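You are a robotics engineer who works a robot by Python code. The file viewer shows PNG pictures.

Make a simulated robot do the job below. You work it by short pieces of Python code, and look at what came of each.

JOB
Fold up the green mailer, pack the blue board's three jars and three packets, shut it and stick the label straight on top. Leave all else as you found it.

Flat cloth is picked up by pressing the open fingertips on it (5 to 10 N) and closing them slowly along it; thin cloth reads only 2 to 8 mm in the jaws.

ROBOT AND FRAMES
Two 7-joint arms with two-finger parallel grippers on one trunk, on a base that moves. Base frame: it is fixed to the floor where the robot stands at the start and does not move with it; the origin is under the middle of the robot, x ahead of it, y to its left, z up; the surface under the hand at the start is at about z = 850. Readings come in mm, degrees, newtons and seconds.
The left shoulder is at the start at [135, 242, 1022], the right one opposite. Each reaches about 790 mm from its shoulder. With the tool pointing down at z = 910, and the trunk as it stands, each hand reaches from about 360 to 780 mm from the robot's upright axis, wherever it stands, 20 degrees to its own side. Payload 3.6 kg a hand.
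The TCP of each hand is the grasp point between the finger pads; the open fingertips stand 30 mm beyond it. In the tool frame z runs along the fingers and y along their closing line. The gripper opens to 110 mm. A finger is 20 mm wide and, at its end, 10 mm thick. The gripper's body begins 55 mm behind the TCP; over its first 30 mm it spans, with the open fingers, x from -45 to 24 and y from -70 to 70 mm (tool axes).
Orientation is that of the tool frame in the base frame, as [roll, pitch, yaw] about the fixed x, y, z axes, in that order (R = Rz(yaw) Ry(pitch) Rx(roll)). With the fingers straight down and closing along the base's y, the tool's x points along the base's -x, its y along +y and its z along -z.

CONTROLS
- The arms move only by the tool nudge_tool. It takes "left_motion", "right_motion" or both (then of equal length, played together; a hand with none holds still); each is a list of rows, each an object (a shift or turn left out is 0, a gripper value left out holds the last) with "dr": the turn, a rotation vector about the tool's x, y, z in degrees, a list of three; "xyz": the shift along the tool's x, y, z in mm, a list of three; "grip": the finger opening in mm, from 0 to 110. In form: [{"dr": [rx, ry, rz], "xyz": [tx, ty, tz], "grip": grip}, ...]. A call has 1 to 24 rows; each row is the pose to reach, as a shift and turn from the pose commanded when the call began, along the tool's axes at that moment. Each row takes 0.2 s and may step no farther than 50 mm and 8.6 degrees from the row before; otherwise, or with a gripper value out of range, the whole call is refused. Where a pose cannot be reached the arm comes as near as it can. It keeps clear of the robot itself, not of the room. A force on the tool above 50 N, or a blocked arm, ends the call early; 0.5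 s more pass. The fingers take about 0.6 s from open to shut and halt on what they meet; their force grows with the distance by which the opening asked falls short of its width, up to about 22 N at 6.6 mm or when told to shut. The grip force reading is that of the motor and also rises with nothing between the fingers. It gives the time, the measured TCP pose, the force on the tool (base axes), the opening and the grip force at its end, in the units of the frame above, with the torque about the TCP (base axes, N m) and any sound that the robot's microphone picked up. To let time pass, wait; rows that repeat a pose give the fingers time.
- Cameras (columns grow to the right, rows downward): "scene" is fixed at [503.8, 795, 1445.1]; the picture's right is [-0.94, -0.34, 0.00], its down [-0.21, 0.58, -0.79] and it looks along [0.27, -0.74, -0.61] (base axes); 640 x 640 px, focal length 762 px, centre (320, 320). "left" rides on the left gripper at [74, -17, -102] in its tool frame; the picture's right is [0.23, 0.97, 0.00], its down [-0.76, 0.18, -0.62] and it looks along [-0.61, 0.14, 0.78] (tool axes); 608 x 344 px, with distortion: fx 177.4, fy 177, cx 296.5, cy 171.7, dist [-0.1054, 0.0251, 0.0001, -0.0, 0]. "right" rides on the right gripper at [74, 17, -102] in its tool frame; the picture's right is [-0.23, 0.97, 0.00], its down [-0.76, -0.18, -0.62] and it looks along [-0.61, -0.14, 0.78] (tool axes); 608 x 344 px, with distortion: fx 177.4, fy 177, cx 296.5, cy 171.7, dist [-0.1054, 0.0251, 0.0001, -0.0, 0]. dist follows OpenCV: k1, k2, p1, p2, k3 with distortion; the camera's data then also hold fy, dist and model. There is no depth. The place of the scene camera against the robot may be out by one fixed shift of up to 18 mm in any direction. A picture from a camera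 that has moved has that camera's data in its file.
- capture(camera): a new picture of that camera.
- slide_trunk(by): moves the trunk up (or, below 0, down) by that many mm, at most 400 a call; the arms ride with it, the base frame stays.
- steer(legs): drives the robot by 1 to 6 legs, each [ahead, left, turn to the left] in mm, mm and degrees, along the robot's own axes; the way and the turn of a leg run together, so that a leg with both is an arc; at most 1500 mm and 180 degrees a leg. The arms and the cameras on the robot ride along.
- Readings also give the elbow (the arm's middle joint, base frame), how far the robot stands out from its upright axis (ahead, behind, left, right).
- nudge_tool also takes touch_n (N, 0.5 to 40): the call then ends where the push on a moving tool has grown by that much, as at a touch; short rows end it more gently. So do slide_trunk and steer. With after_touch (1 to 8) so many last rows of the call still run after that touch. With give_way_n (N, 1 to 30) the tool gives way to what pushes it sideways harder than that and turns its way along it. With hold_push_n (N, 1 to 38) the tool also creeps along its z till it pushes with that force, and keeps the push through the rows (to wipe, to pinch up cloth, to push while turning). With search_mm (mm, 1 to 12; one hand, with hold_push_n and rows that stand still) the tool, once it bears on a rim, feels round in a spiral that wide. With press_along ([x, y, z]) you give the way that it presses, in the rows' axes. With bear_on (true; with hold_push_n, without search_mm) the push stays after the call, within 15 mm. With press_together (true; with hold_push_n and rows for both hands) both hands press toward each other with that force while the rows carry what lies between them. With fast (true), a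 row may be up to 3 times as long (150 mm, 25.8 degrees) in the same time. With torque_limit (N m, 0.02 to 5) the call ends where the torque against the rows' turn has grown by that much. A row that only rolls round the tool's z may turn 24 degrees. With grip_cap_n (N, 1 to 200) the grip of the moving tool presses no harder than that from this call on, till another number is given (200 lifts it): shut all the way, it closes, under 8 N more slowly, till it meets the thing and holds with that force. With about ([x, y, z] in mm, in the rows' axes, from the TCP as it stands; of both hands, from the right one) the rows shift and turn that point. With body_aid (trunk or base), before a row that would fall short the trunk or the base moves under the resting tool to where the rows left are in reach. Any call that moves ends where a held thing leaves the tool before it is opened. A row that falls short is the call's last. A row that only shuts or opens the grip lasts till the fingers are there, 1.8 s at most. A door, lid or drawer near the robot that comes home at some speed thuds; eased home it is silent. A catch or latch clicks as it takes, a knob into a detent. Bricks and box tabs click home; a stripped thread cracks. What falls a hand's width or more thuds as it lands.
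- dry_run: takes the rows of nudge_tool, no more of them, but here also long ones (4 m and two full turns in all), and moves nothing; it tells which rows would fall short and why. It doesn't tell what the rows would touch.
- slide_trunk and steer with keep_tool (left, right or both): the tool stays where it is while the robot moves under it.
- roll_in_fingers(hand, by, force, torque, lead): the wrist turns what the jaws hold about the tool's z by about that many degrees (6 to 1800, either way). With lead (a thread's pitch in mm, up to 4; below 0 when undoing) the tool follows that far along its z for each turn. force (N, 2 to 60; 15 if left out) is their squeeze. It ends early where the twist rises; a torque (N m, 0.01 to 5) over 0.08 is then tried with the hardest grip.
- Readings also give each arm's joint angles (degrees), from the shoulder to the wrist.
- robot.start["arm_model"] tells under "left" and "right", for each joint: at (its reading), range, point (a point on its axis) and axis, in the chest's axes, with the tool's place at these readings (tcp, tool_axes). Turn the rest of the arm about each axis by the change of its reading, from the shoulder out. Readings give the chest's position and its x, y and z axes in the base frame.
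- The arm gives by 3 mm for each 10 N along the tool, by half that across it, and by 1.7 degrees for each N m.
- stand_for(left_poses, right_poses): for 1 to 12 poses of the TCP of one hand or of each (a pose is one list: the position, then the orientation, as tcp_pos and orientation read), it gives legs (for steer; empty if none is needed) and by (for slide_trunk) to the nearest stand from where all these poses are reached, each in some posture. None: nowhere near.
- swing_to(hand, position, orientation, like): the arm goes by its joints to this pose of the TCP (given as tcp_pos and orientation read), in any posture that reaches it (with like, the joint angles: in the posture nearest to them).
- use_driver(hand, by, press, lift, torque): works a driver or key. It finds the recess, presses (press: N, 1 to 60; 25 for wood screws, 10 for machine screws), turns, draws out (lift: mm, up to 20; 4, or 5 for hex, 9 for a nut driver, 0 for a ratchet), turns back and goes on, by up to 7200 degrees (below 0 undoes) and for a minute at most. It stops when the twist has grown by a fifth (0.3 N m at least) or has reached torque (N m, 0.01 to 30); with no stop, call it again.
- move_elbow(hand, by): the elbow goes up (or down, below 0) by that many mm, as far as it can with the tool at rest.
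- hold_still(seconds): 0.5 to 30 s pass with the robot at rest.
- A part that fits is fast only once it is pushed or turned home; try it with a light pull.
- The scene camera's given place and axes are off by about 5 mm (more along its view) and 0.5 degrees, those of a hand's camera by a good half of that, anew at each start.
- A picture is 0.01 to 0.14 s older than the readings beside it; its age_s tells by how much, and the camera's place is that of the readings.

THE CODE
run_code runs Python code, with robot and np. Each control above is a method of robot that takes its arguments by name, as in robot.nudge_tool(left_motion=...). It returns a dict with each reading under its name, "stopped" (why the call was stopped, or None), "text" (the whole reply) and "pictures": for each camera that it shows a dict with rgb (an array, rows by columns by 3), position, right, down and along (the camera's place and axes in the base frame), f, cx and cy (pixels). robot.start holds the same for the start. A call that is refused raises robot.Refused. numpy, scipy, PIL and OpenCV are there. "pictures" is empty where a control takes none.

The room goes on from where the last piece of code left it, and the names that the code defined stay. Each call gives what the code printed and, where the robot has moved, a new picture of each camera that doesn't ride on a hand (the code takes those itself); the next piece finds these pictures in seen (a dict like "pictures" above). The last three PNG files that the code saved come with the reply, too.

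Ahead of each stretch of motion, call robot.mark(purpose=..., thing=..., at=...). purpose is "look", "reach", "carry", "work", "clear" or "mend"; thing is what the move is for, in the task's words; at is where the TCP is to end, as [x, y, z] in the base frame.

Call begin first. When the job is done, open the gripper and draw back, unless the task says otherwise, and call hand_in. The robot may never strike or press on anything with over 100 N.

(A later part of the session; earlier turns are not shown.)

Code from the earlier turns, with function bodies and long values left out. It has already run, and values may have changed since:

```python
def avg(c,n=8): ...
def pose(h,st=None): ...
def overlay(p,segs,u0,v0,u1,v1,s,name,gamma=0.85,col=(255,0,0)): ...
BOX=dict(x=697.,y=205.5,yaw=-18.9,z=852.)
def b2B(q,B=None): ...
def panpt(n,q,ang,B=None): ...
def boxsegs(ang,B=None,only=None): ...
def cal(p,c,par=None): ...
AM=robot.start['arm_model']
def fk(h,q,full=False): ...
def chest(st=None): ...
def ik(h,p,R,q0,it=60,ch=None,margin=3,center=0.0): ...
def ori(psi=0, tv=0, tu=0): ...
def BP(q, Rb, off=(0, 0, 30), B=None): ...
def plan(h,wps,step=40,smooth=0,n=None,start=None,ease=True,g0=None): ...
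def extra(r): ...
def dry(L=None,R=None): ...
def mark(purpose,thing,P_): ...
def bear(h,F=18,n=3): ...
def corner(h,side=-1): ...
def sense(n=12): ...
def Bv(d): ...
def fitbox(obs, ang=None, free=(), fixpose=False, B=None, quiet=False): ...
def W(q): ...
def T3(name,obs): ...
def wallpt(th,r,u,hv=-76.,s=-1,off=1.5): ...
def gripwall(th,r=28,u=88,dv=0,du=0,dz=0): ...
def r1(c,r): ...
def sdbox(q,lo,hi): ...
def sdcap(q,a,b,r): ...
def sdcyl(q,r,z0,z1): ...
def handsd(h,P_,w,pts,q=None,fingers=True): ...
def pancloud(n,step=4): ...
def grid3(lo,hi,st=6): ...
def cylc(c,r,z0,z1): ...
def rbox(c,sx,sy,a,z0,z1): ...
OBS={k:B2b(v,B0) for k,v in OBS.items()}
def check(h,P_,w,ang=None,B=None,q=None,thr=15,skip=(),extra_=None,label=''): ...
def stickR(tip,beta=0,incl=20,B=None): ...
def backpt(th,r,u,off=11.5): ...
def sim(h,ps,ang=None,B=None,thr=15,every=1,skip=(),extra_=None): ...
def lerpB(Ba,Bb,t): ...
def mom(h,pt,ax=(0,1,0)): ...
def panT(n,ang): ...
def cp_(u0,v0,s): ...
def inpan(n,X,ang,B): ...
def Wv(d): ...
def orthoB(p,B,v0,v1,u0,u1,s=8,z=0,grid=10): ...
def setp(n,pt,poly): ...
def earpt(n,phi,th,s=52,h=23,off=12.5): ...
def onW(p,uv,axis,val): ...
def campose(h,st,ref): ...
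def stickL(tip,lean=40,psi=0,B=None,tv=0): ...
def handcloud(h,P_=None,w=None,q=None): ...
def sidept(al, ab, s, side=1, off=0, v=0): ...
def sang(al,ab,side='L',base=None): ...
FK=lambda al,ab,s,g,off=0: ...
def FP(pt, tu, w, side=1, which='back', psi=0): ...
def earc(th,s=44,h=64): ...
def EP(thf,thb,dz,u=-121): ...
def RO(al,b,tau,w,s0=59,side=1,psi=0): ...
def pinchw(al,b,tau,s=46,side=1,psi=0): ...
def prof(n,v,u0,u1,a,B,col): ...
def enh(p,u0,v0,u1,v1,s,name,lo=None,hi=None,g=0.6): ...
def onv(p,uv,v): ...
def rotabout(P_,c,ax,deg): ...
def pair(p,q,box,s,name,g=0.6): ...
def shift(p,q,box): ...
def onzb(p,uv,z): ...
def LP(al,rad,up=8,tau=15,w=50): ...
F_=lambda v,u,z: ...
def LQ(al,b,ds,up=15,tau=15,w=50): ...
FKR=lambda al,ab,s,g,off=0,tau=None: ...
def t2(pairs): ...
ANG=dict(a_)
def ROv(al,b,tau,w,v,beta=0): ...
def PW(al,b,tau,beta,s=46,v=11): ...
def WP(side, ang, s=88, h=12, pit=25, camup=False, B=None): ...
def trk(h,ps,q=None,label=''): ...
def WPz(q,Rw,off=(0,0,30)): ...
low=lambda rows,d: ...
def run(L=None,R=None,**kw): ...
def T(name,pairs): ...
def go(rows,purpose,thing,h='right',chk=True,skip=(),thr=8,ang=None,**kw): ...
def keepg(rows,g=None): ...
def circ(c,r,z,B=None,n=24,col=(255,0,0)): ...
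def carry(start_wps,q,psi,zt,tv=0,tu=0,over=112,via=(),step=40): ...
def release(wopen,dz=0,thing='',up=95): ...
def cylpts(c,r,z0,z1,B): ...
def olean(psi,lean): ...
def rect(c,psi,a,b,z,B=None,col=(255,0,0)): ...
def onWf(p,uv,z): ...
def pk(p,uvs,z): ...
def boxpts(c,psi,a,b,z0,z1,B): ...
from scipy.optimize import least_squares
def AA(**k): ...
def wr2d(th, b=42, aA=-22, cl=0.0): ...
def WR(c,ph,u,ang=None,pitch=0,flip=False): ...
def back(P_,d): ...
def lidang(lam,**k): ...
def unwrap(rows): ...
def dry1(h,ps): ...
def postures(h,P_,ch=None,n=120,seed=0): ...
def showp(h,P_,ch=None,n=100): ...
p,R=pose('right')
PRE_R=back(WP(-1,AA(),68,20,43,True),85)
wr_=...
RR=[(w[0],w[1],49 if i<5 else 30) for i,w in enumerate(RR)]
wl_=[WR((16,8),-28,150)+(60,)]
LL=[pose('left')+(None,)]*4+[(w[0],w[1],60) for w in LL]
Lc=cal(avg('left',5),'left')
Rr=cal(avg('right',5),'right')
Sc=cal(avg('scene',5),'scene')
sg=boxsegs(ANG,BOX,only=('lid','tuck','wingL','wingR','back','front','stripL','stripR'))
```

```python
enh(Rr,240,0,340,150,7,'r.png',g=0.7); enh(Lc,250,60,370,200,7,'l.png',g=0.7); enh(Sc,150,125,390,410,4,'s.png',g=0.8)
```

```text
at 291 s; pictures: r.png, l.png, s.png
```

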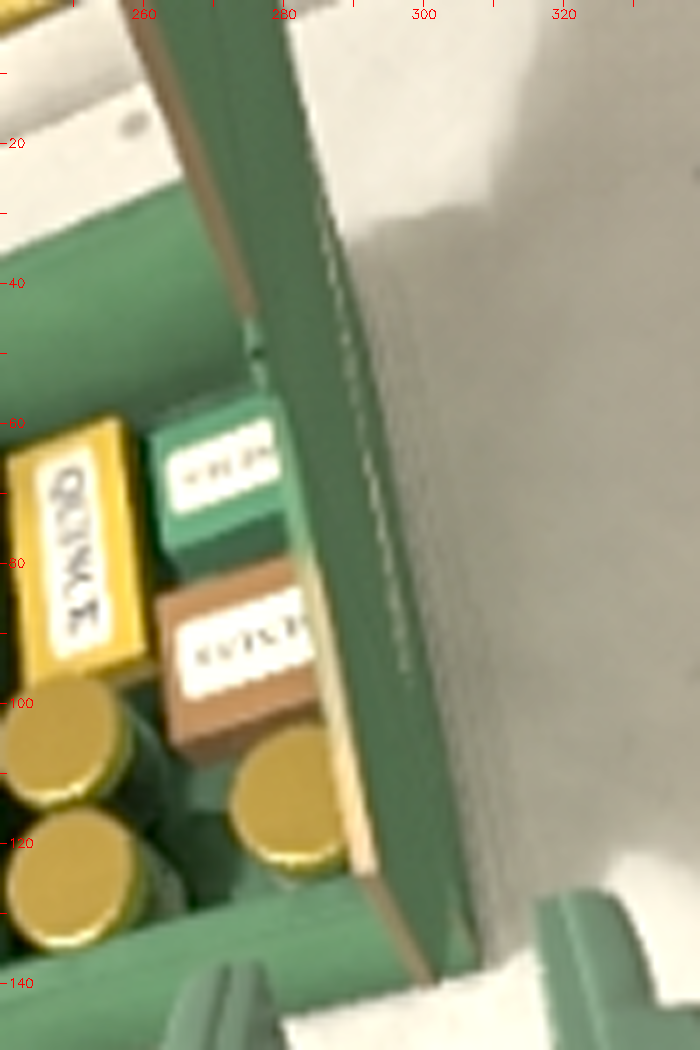

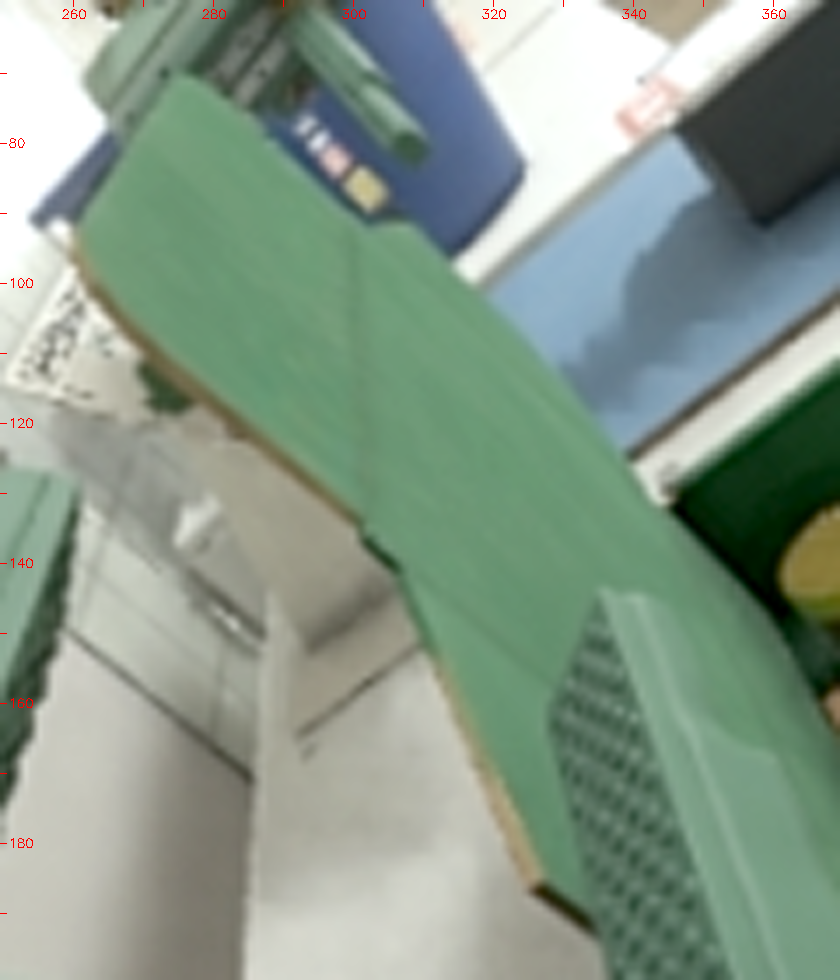

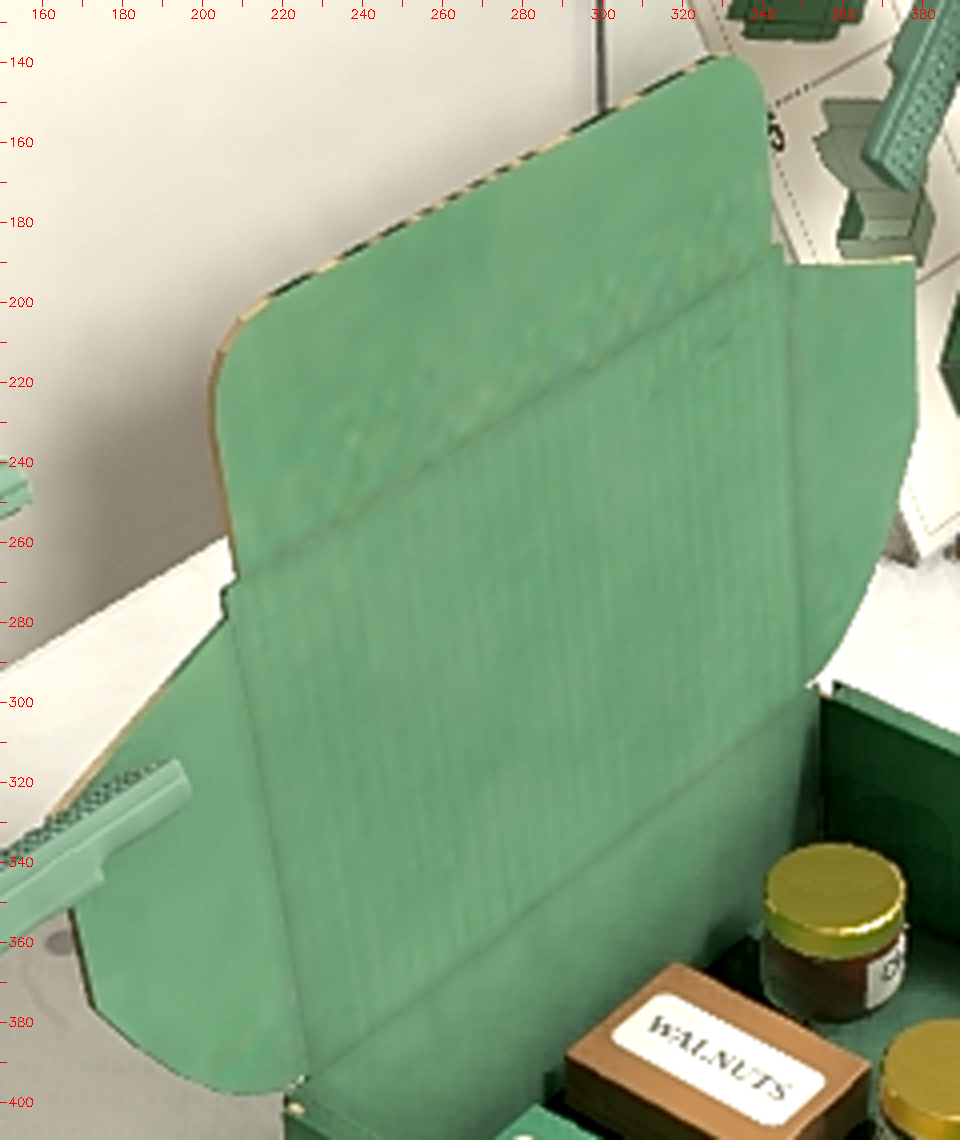

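```python
obs=[(Rr,'wingR',(258.8,-163.6,-1.15),(291.6,123.8)),(Rr,'lid',(286,-105.3,-1.15),(276.2,50)),(Lc,'wingL',(258.8,163.6,0),(327,185.7)),(Lc,'lid',(286,105.3,0),(302.3,135.3)),
(Sc,'wingR',(258.8,-163.6,0),(377.8,190)),(Sc,'lid',(286,-105.3,0),(344.8,185.7)),(Sc,'lid',(286,105.3,0),(206,271.5)),(Sc,'wingL',(206,163.7,0),(172.3,375.5)),
(Sc,'front',(-142.2,-113,0),(470,348)),(Sc,'front',(-142.2,113,0),(345.5,474)),(Rr,'front',(-142.2,-113,0),(222.6,145)),(Rr,'front',(-142.2,113,0),(216.6,47)),(Lc,'front',(-142.2,-113,0),(401.5,87.5)),(Lc,'front',(-142.2,113,0),(495,135))]
B_,a_=fitbox(obs,free=('back','front','wingL','wingR'))
print(b2B(np.array([B_['x'],B_['y'],B_['z']])))
print('crease L',b2B(panpt('lid',(286,105.3),a_,B_)),'old',b2B(panpt('lid',(286,105.3),ANG,BOX)))
print(t2([(Lc,(302.3,135.3)),(Sc,(206,271.5))]),t2([(Lc,(301.3,134)),(Sc,(209.3,269.5))]),t2([(Rr,(291.6,123.8)),(Sc,(377.8,190))]))
```

```text
{'x': 671.7, 'y': 230.4, 'yaw': -18.5, 'z': 852.6} {'back': 86.9, 'front': 80.5, 'wingL': 0.6, 'wingR': 2.1} res [ 0.2 -1.3  0.8 -0.2 -0.4 -1.   0.4  1.4  0.8 -0.2  1.2  0.7 -0.   1.6 -0.2  0.1  0.4  0.4  0.5  0.2 -0.3 -0.7  0.1  0.1 -0.2 -0.2 -1.6  0.2]
[ 5.46 -0.77  0.  ]
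crease L [ 89.29 104.43 210.86] old [ 92.47 105.3  210.26]
(array([ 88.5, 104.8, 212.8]), [0.3, 0.3]) (array([ 89.5,  99.9, 212.5]), [0.2, 0.2]) (array([  86.2, -165. ,  182.9]), [0.4, 0.4])
at 291 s; pictures: none, as the robot has not moved
```

```python
obs2=obs+[(Sc,'base',(-75.7,116.7,-2),(339.3,521)),(Sc,'base',(75.7,116.7,-2),(226.6,450.3)),(Rr,'outR',(-75.7,-115.7,-2.3),(242.5,154)),(Sc,'outL',(75.7,184.7,-2.3),(220.6,400.5)),(Sc,'outR',(75.7,-184.7,-2.3),(358.3,294.8))]
B_,a_=fitbox(obs2,free=('back','front','lid'))
print(b2B(np.array([B_['x'],B_['y'],B_['z']])))
print('crease L',b2B(panpt('lid',(286,105.3),a_,B_)))
overlay(Sc,boxsegs(a_,B_,only=('lid','tuck','wingL','wingR','back','front','stripL','stripR','outL')),140,110,490,540,2.5,'s.png')
```

```text
{'x': 666.5, 'y': 232.0, 'yaw': -18.7, 'z': 852.6} {'back': 84.7, 'front': 84.9, 'lid': 1.1} res [ 1.4 -1.   0.5  0.6 -0.7 -0.8  0.5  1.6  0.3 -0.3  1.7  1.   0.1  1.6  0.5  0.3  0.9  0.3  0.2 -0.2 -0.8 -0.8  0.  -0.2 -0.1 -0.6 -1.7  0.1  0.3  2.1 -1.3
 -0.9  0.5 -0.7 -0.3  0.9  0.1 -0.2]
[ 0.01 -0.83  0.  ]
crease L [ 89.53 104.06 210.52]
at 291 s; pictures: s.png
```

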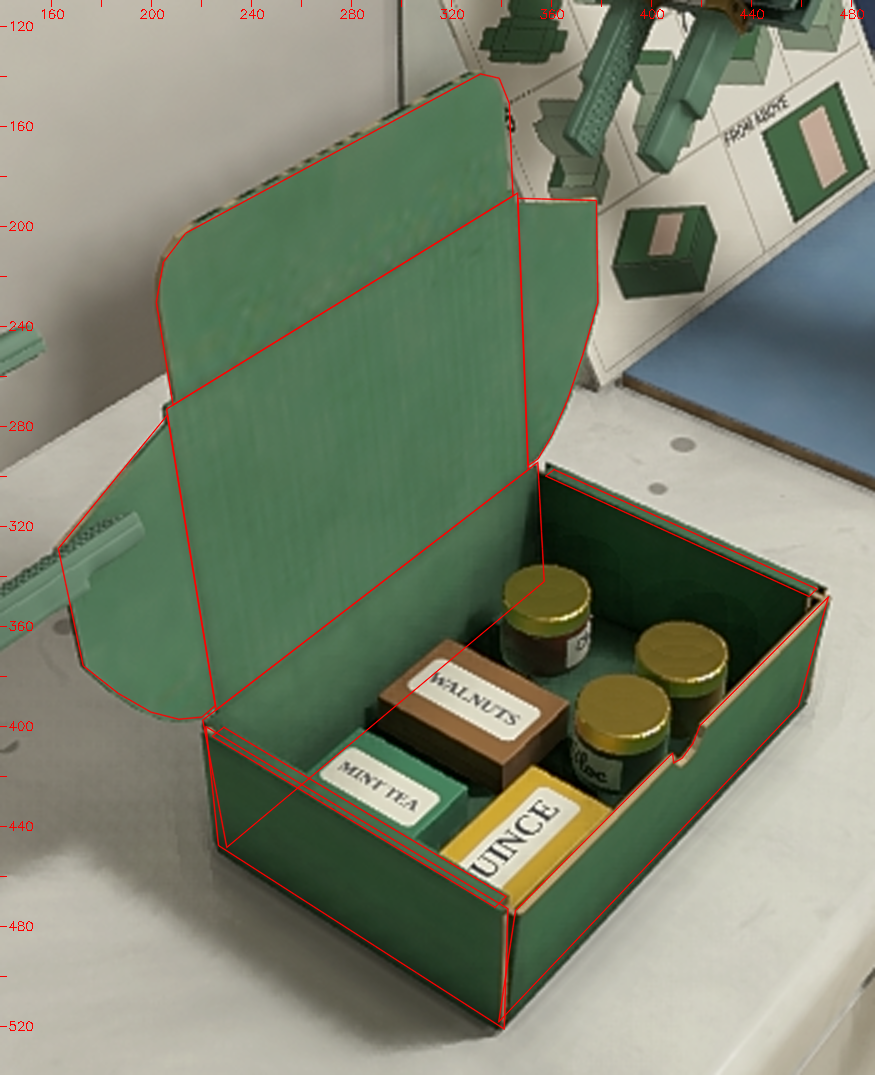

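```python
BOX=B_; ANG=a_
def wr2d(th,b=44,aA=-15,cl=0.0):
    t=np.radians(th); d=np.array([np.cos(t),np.sin(t)]); nn=np.array([-np.sin(t),np.cos(t)])
    Bc=np.array([1,-1.4])+b*d-0.9*nn
    def f(x):
        ca,cn,ph,w=x; y=np.array([np.cos(ph),np.sin(ph)]); xx=np.array([-np.sin(ph),np.cos(ph)]); c=np.array([ca,cn])
        cb=c+y*w/2+xx*9.5; A1=c-y*w/2-xx*10; A2=A1-y*12
        return np.r_[cb-Bc,min(A1[1],A2[1])-cl,A1[0]-aA]
    x=least_squares(f,[10,0,np.radians(th*0.7-18),55]).x
    return x[:2],np.degrees(x[2]),x[3]
for th in(0,10,20,30,40,55,70,85,100,112): print(th,[np.round(v,1) for v in wr2d(th)])
U=84
rows=[WR((15,1),-31,128)+(57,),WR((15,-1),-31,98)+(57,),WR((15,-1),-31,U)+(57,),WR(wr2d(0)[0],-24,U)+(57,)]
for th,bk,ld in((4,85.3,1.2),(12,87,2),(20,88.5,3.5),(28,89.3,5),(36,89.5,5.5)):
    c,ph,w=wr2d(th); rows.append(WR(c,ph,U,AA(back=bk,lid=ld))+(57,))
rows.append(rows[-1])
for i in range(4): check('left',rows[i],57,ang=ANG,thr=10)
mark('work','green mailer tuck flap',rows[-1]); r=run(L=rows)
Lc=cal(avg('left',5),'left'); Rr=cal(avg('right',5),'right'); Sc=cal(avg('scene',5),'scene')
a1=AA(back=89.5,lid=5.5,tuck=36); sg=boxsegs(a1,BOX,only=('lid','tuck','wingL','wingR','back','front','stripL','stripR'))
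overlay(Lc,sg,100,0,500,260,3,'l.png'); overlay(Sc,sg,140,110,490,540,2.5,'s.png')
```

```text
0 [array([15.1, -0.9]), np.float64(-21.1), np.float64(56.8)]
10 [array([14.8,  2.9]), np.float64(-13.9), np.float64(56.5)]
20 [array([13.9,  6.6]), np.float64(-6.8), np.float64(55.7)]
30 [array([12.3, 10.2]), np.float64(0.3), np.float64(54.6)]
40 [array([10.1, 14. ]), np.float64(6.0), np.float64(52.6)]
55 [array([ 5.9, 18.8]), np.float64(14.6), np.float64(48.5)]
70 [array([ 0.8, 22.4]), np.float64(23.2), np.float64(43.1)]
85 [array([-4.8, 24.6]), np.float64(32.1), np.float64(36.7)]
100 [array([-10.5,  25.2]), np.float64(41.4), np.float64(29.5)]
112 [array([-15. ,  24.6]), np.float64(49.7), np.float64(23.6)]
 wingL/fing:7
 wingL/fing:4 lid/fing:5 tuck/fing:7 wingL/brack:9
 wingL/fing:4 lid/fing:5 wingL/brack:5 tuck/fing:7 wingL/body:7
 wingL/brack:1 wingL/fing:1 lid/fing:2 tuck/fing:4 wingL/body:7
Traceback (most recent call last):
  File "code191", line 18, in <module>
    mark('work','green mailer tuck flap',rows[-1]); r=run(L=rows)
                                                      ~~~^^^^^^^^
  File "code147", line 4, in run
    g=dict(GRIP); r=_run0(L=L,R=R,**kw)
                    ~~~~~^^^^^^^^^^^^^^
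  File "code13", line 58, in run
    r=upd(robot.nudge_tool(**a,**kw))
          ~~~~~~~~~~~~~~~~^^^^^^^^^^
Refused: row 7 steps farther than a row can; nothing moved
at 291 s; pictures: scene
```

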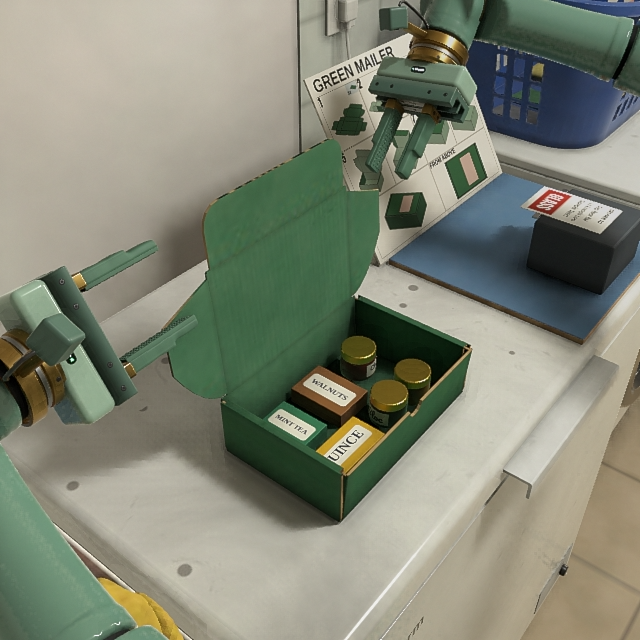

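```python
rows=[WR((15,1),-31,128)+(57,),WR((15,-1),-31,98)+(57,),WR((15,-1),-30,U+2)+(57,),WR(wr2d(0)[0],-24,U+2)+(57,)]
for th,bk,ld in((3,85.2,1.2),(10,86.6,1.8),(17,88,2.8),(24,89,4.2),(31,89.4,5.2),(38,89.5,5.5)):
    c,ph,w=wr2d(th); rows.append(WR(c,ph,U+2,AA(back=bk,lid=ld))+(57,))
mark('work','green mailer tuck flap',rows[-1]); r=run(L=rows)
Lc=cal(avg('left',5),'left'); Rr=cal(avg('right',5),'right'); Sc=cal(avg('scene',5),'scene')
a1=AA(back=89.5,lid=5.5,tuck=38); sg=boxsegs(a1,BOX,only=('lid','tuck','wingL','wingR','back','front','stripL','stripR'))
overlay(Lc,sg,100,0,500,260,3,'l.png'); overlay(Sc,sg,140,110,490,540,2.5,'s.png')
```

```text
t 293.6
left  tip[ 45.9  87.3 221.4] z_ax[ 0. -1.  0.] y_ax[ 0.16  0.   -0.99] F[-1.4 -0.6  1.1] T[0.06 0.37 0.  ] w=57.2 gf=0.3 q=[ 55  21 -12  81 143 -98  52]
right tip[  93.1 -186.1  193.9] z_ax[-0.07  0.73 -0.68] y_ax[ 1.   0.  -0.1] F[-0.8 -0.8 -0.2] T[ 0.03 -0.01  0.01] w=30.5 gf=0.0 q=[101  37 -77  58 -85 104 -97]
at 294 s; pictures: scene, l.png, s.png
```

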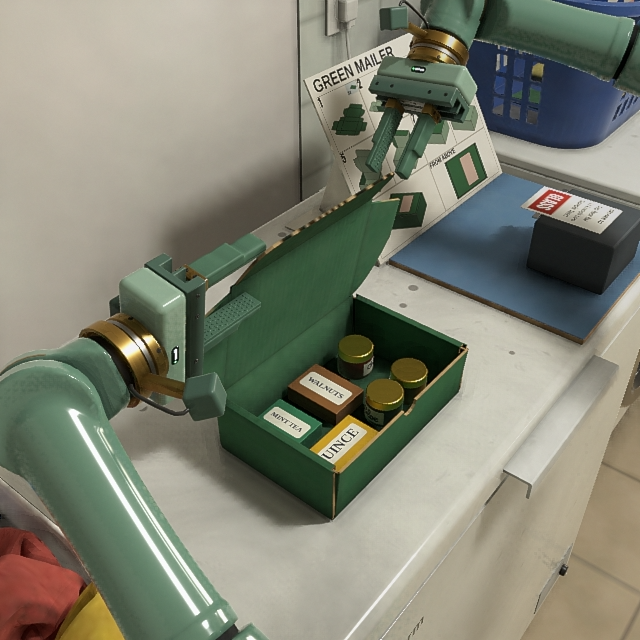

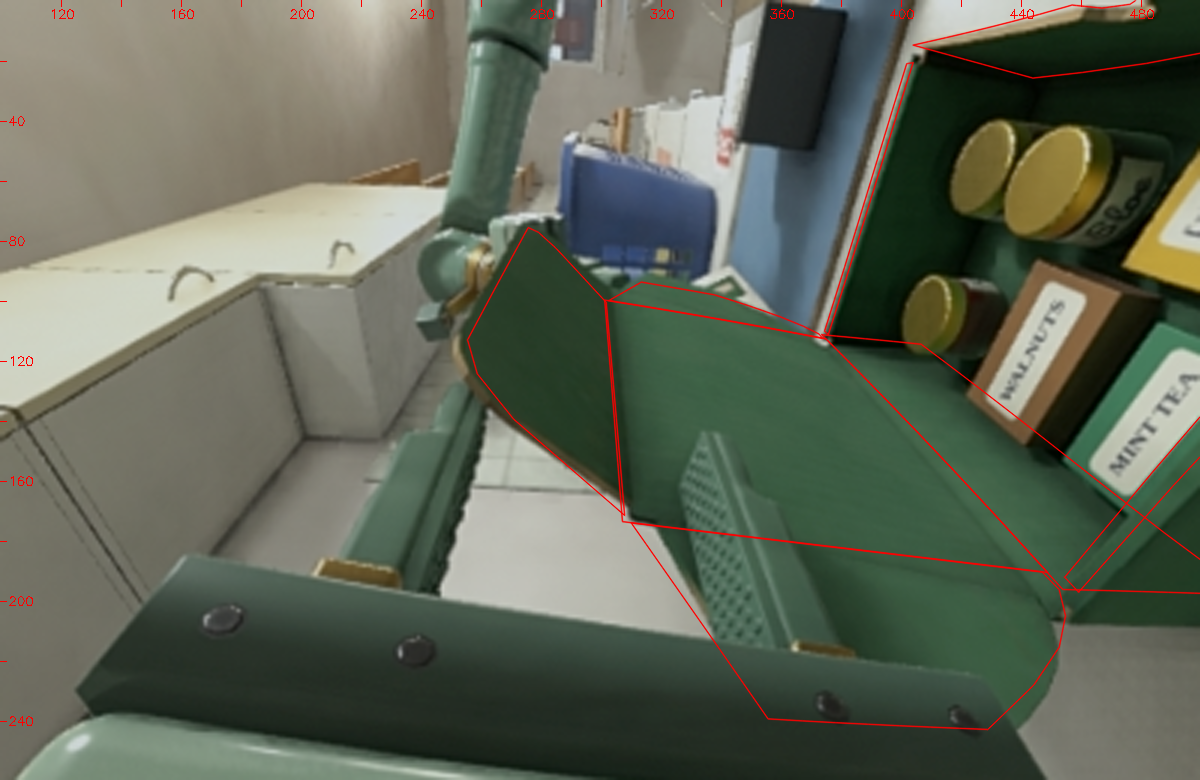

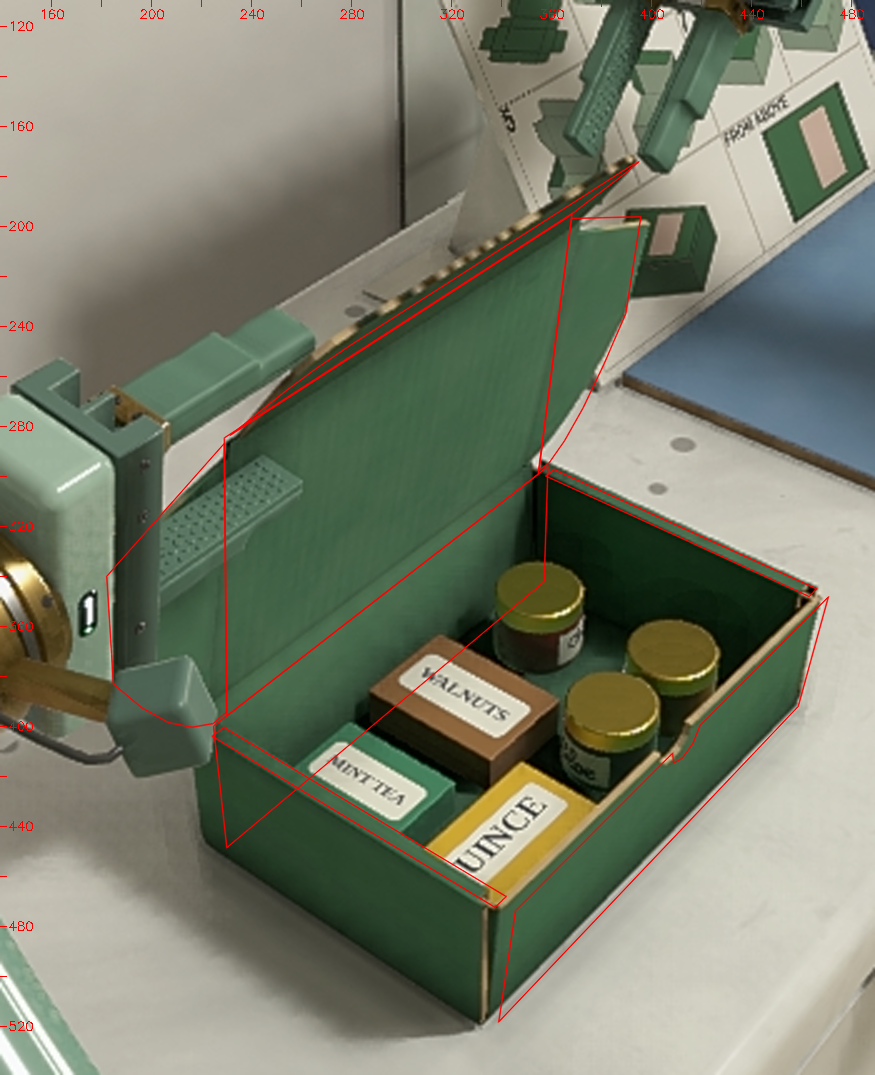

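```python
cs=cp_(140,110,2.5); cl=cp_(100,0,3)
obs=[(Sc,'base',(-75.7,116.7,-2),cs(482,1023)),(Sc,'base',(75.7,116.7,-2),cs(202,838)),(Sc,'outR',(75.7,-184.7,-2.3),cs(541,461)),(Sc,'front',(-142.2,-113,0),cs(818,595)),(Sc,'front',(-142.2,113,0),cs(498,906)),
(Sc,'wingR',(258.8,-163.6,0),cs(647,223)),(Sc,'lid',(286,105.3,0),cs(228,441)),(Lc,'lid',(286,105.3,0),cl(632,518)),(Lc,'lid',(286,-105.3,0),cl(609,301)),(Lc,'front',(-142.2,-113,0),cl(918,47)),(Lc,'outL',(75.7,184.7,-2.3),cl(1064,619)),
(Lc,'tuck',(347,84,0),cl(461,338)),(Sc,'tuck',(347,-84,0),cs(634,160)),(Lc,'lid',(143.6,105.3,0),cl(1046,597))]
B1,a1=fitbox(obs,ang=AA(back=88,lid=8,tuck=33),free=('back','lid','tuck'))
print(b2B(np.array([B1['x'],B1['y'],B1['z']])))
print('crease L',b2B(panpt('lid',(286,95),a1,B1)),b2B(panpt('lid',(286,95),AA(back=89.5,lid=5.5))))
```

```text
{'x': 671.6, 'y': 232.1, 'yaw': -19.4, 'z': 852.6} {'back': 88.5, 'lid': 10.6, 'tuck': 30.4} res [ 0.5  2.8  0.3  2.4 -0.2 -0.1  0.1  0.7 -0.2  0.3 -0.1 -0.2 -0.1  1.6 -1.2 -0.3 -0.4 -3.  -1.7  2.1 -2.2  0.1  0.1  1.2 -0.3  2.2 -3.1 -2.4]
[4.82 1.66 0.  ]
crease L [ 57.64  96.03 209.09] [ 60.31  95.   210.43]
at 294 s; pictures: none, as the robot has not moved
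```

```python
rows=[]
for th,ld in((48,5.5),(60,5.2),(72,4.8),(84,4.4),(95,4),(105,3.6),(113,3.4)):
    c,ph,w=wr2d(th); rows.append(WR(c+[-1.5,1],ph,U+2,AA(back=89.5,lid=ld))+(round(w,1),))
print([w[2] for w in rows])
r=run(L=rows)
Lc=cal(avg('left',5),'left'); Rr=cal(avg('right',5),'right'); Sc=cal(avg('scene',5),'scene')
a1=AA(back=88.5,lid=8.5,tuck=108); sg=boxsegs(a1,B1,only=('lid','tuck','wingL','wingR','back','front','stripL','stripR'))
overlay(Rr,sg,100,0,500,260,3,'r.png'); overlay(Sc,sg,140,110,490,540,2.5,'s.png'); overlay(Lc,sg,100,0,500,260,3,'l.png')
```

```text
[np.float64(50.6), np.float64(46.8), np.float64(42.3), np.float64(37.1), np.float64(32.0), np.float64(27.0), np.float64(23.1)]
t 295.5
left  tip[ 40.3  86.3 195.2] z_ax[-0.   -1.    0.01] y_ax[ 0.81 -0.01 -0.59] F[-0.7 -0.5  4.2] T[-0.12  0.07 -0.02] w=21.9 gf=1.5 q=[  50   13   -2   81  139 -109   12]
right tip[  93.1 -186.2  193.9] z_ax[-0.07  0.73 -0.68] y_ax[ 1.    0.   -0.09] F[-0.7  0.1  0.2] T[ 0.   -0.03 -0.03] w=30.5 gf=0.1 q=[101  37 -77  58 -85 104 -97]
at 295 s; pictures: scene, r.png, s.png, l.png
```

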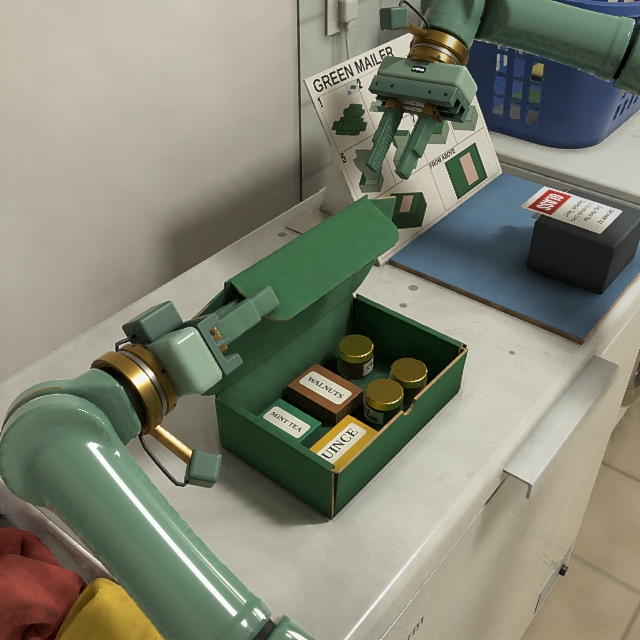

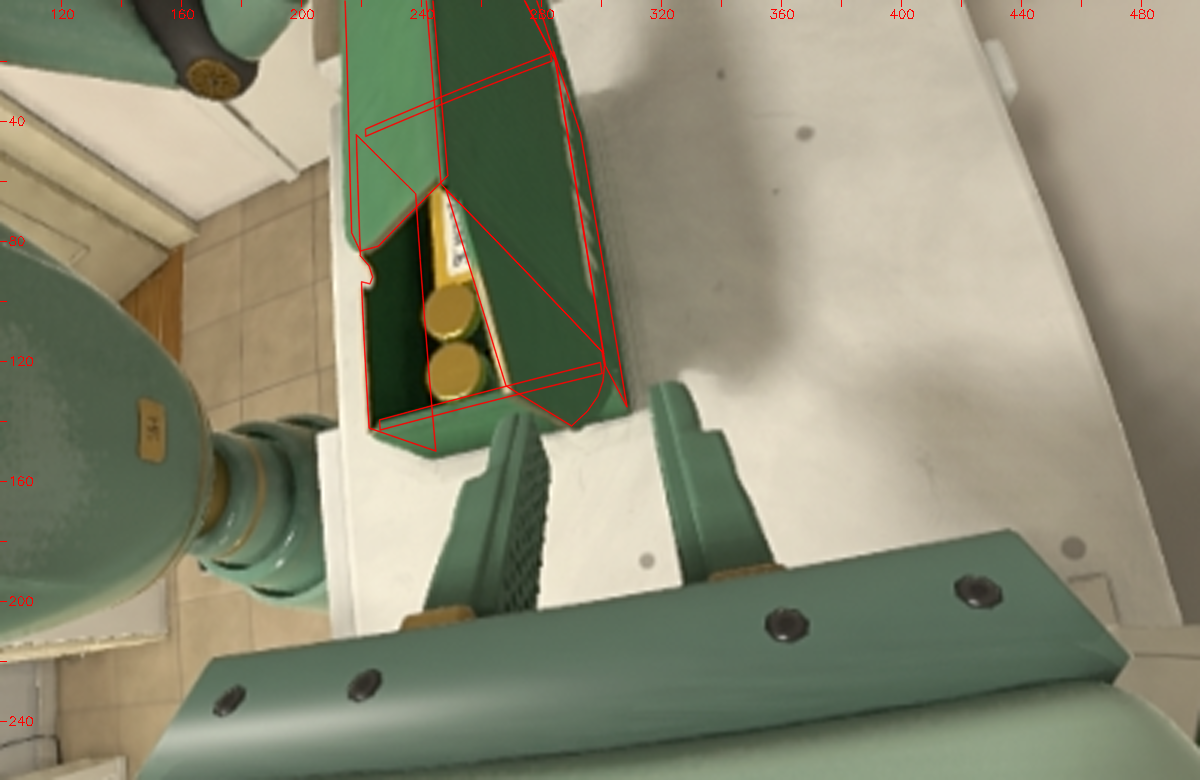

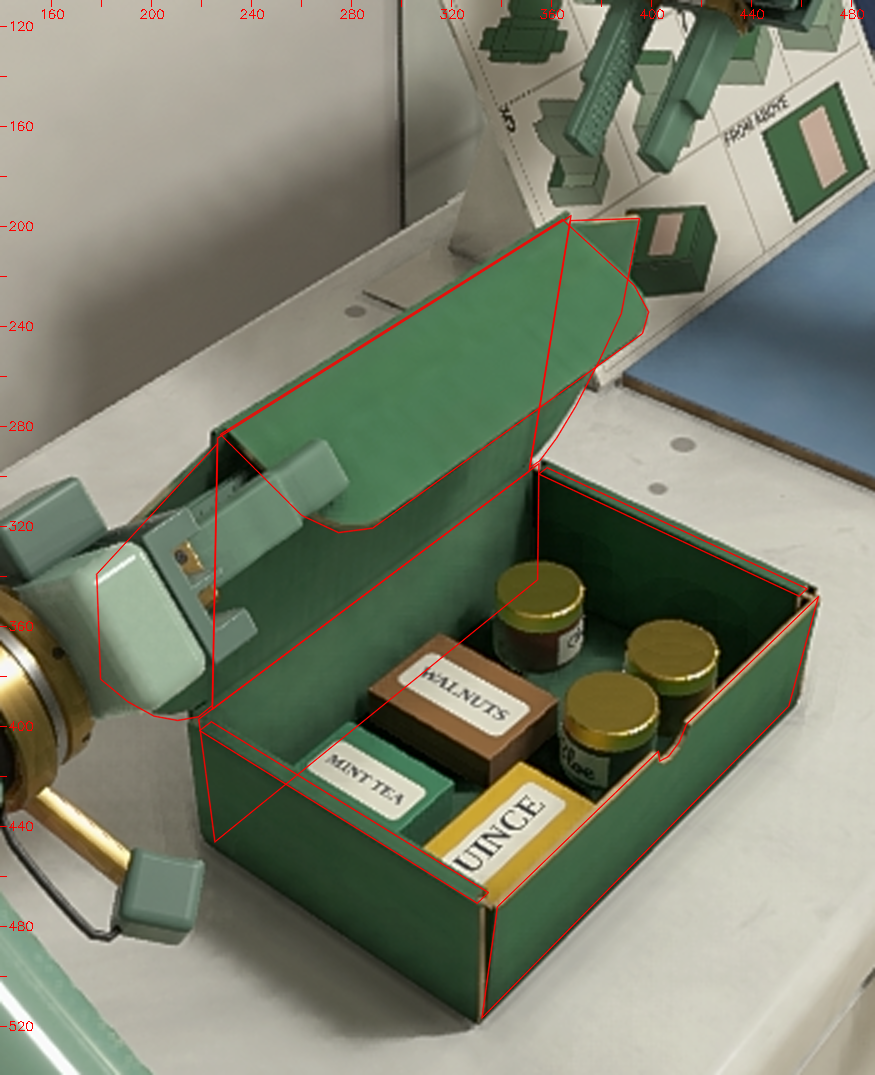

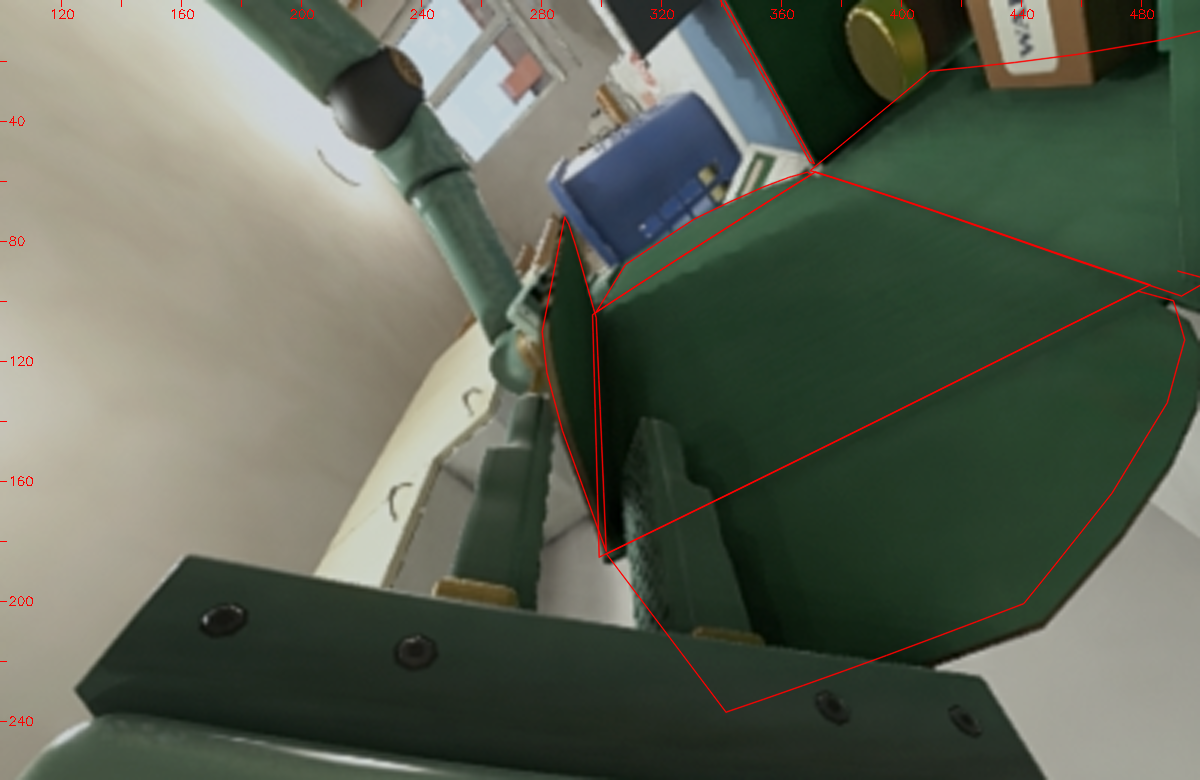

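```python
rows=[]
for th,b in((100,47),(84,51),(68,55),(52,58)):
    c,ph,w=wr2d(th,b=b,cl=(113-th)/20); rows.append(WR(c+[-1.5,1],ph,U+2,AA(back=89.5,lid=3.4))+(round(w,1),)); print(c,ph,w)
c,ph,w=wr2d(52,b=58,cl=3)
aw=AA(back=86,lid=2)
PRE_L=back(WP(1,aw,68,20,43,False,B=B1),85)
wps=[WR(c+[-1.5,1],ph,150,AA(back=89.5,lid=3.4))+(w,),(WR(c+[-4,-2],ph+25,196,AA(back=89.5,lid=3.4)))+(45,),PRE_L+(30,)]
r2=plan('left',wps,step=38,smooth=8,start=rows[-1][:2],g0=w)
print(len(r2),[round(x[2]) for x in r2])
allr=rows+r2
sim('left',allr,ang=[AA(back=88.5,lid=8,tuck=t) for t in(100,84,68,55)]+[AA(back=86,lid=2,tuck=55)]*len(r2),B=B1,thr=10)
dry(L=allr)
```

```text
[-10.81  27.24] 44.57380479882446 31.460086348670956
[-4.04 29.1 ] 36.4391603047656 42.02475793296268
[ 3.6  28.75] 27.49517655053124 52.353853210023836
[11.13 25.45] 17.58988312446724 61.17059575898532
15 [61, 61, 57, 53, 48, 45, 43, 41, 39, 38, 36, 34, 32, 31, 30]
l0 e=0 wingL/brack:-3 wingL/fing:0 lid/fing:3 tuck/fing:5 wingL/body:8
l1 e=0 wingL/brack:-2 wingL/fing:1 lid/fing:4 tuck/fing:5 wingL/body:8
l2 e=0 wingL/brack:-2 wingL/fing:1 lid/fing:4 tuck/fing:6 wingL/body:8
l3 e=0 wingL/brack:0 wingL/fing:3 lid/fing:5 wingL/body:8 tuck/fing:9
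l4 e=0 
l5 e=0 
l6 e=0 
l7 e=0 
l8 e=0 
l9 e=0 
l10 e=0 
l11 e=0 
l12 e=0 
l13 e=0 
l14 e=0 
l15 e=0 
l16 e=0 
l17 e=0 
l18 e=0 
DRY: every row is in reach
at 295 s; pictures: scene
```

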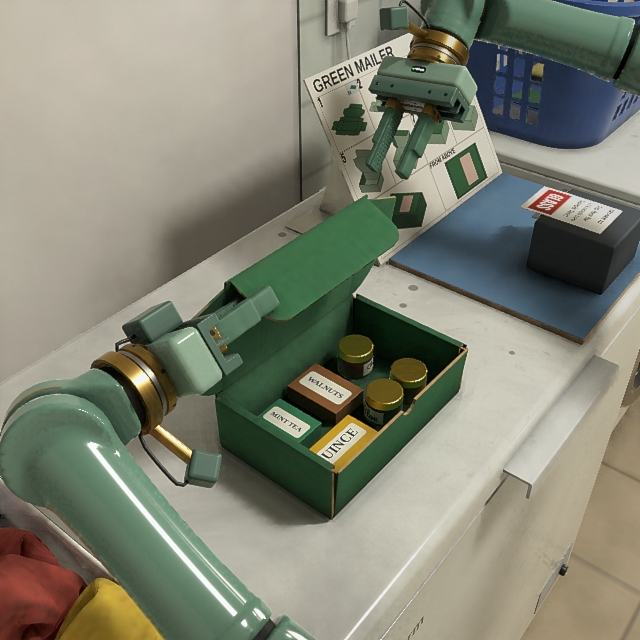

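```python
rows=[]
for th,b in((103,46),(91,49),(79,52),(67,55),(55,58)):
    c,ph,w=wr2d(th,b=b,cl=(113-th)/20); rows.append(WR(c+[-1.5,1],ph,U+2,AA(back=89.5,lid=3.4))+(round(w,1),))
wps=[WR(c+[-1.5,1],ph,150,AA(back=89.5,lid=3.4))+(w,),(WR(c+[-4,-2],ph+25,196,AA(back=89.5,lid=3.4)))+(45,),PRE_L+(30,)]
r2=plan('left',wps,step=40,smooth=8,start=rows[-1][:2],g0=w)
r2=[(x[0],x[1],rows[-1][2] if i<5 else 30) for i,x in enumerate(r2)]
mark('reach','green mailer left wing',r2[-1]); r=run(L=rows+r2)
Lc=cal(avg('left',5),'left'); Rr=cal(avg('right',5),'right'); Sc=cal(avg('scene',5),'scene')
a1=AA(back=86,lid=2,tuck=55); sg=boxsegs(a1,B1,only=('lid','tuck','wingL','wingR','back','front','stripL','stripR'))
overlay(Rr,sg,100,0,500,260,3,'r.png'); overlay(Sc,sg,140,110,490,540,2.5,'s.png'); overlay(Lc,sg,100,0,500,260,3,'l.png')
```

```text
t 299.7
left  tip[ 90.2 188.4 192.2] z_ax[-0.03 -0.72 -0.69] y_ax[ 1.   -0.01 -0.04] F[-0.8 -0.5 -1.3] T[-0.01  0.02  0.03] w=29.5 gf=0.0 q=[  80   24  -20   59  141 -145   -4]
right tip[  93.4 -186.   193.6] z_ax[-0.07  0.73 -0.68] y_ax[ 1.  -0.  -0.1] F[ 0.1  0.4 -0.3] T[-0.   -0.02 -0.01] w=30.5 gf=0.0 q=[101  37 -77  58 -85 104 -97]
at 300 s; pictures: scene, r.png, s.png, l.png
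```

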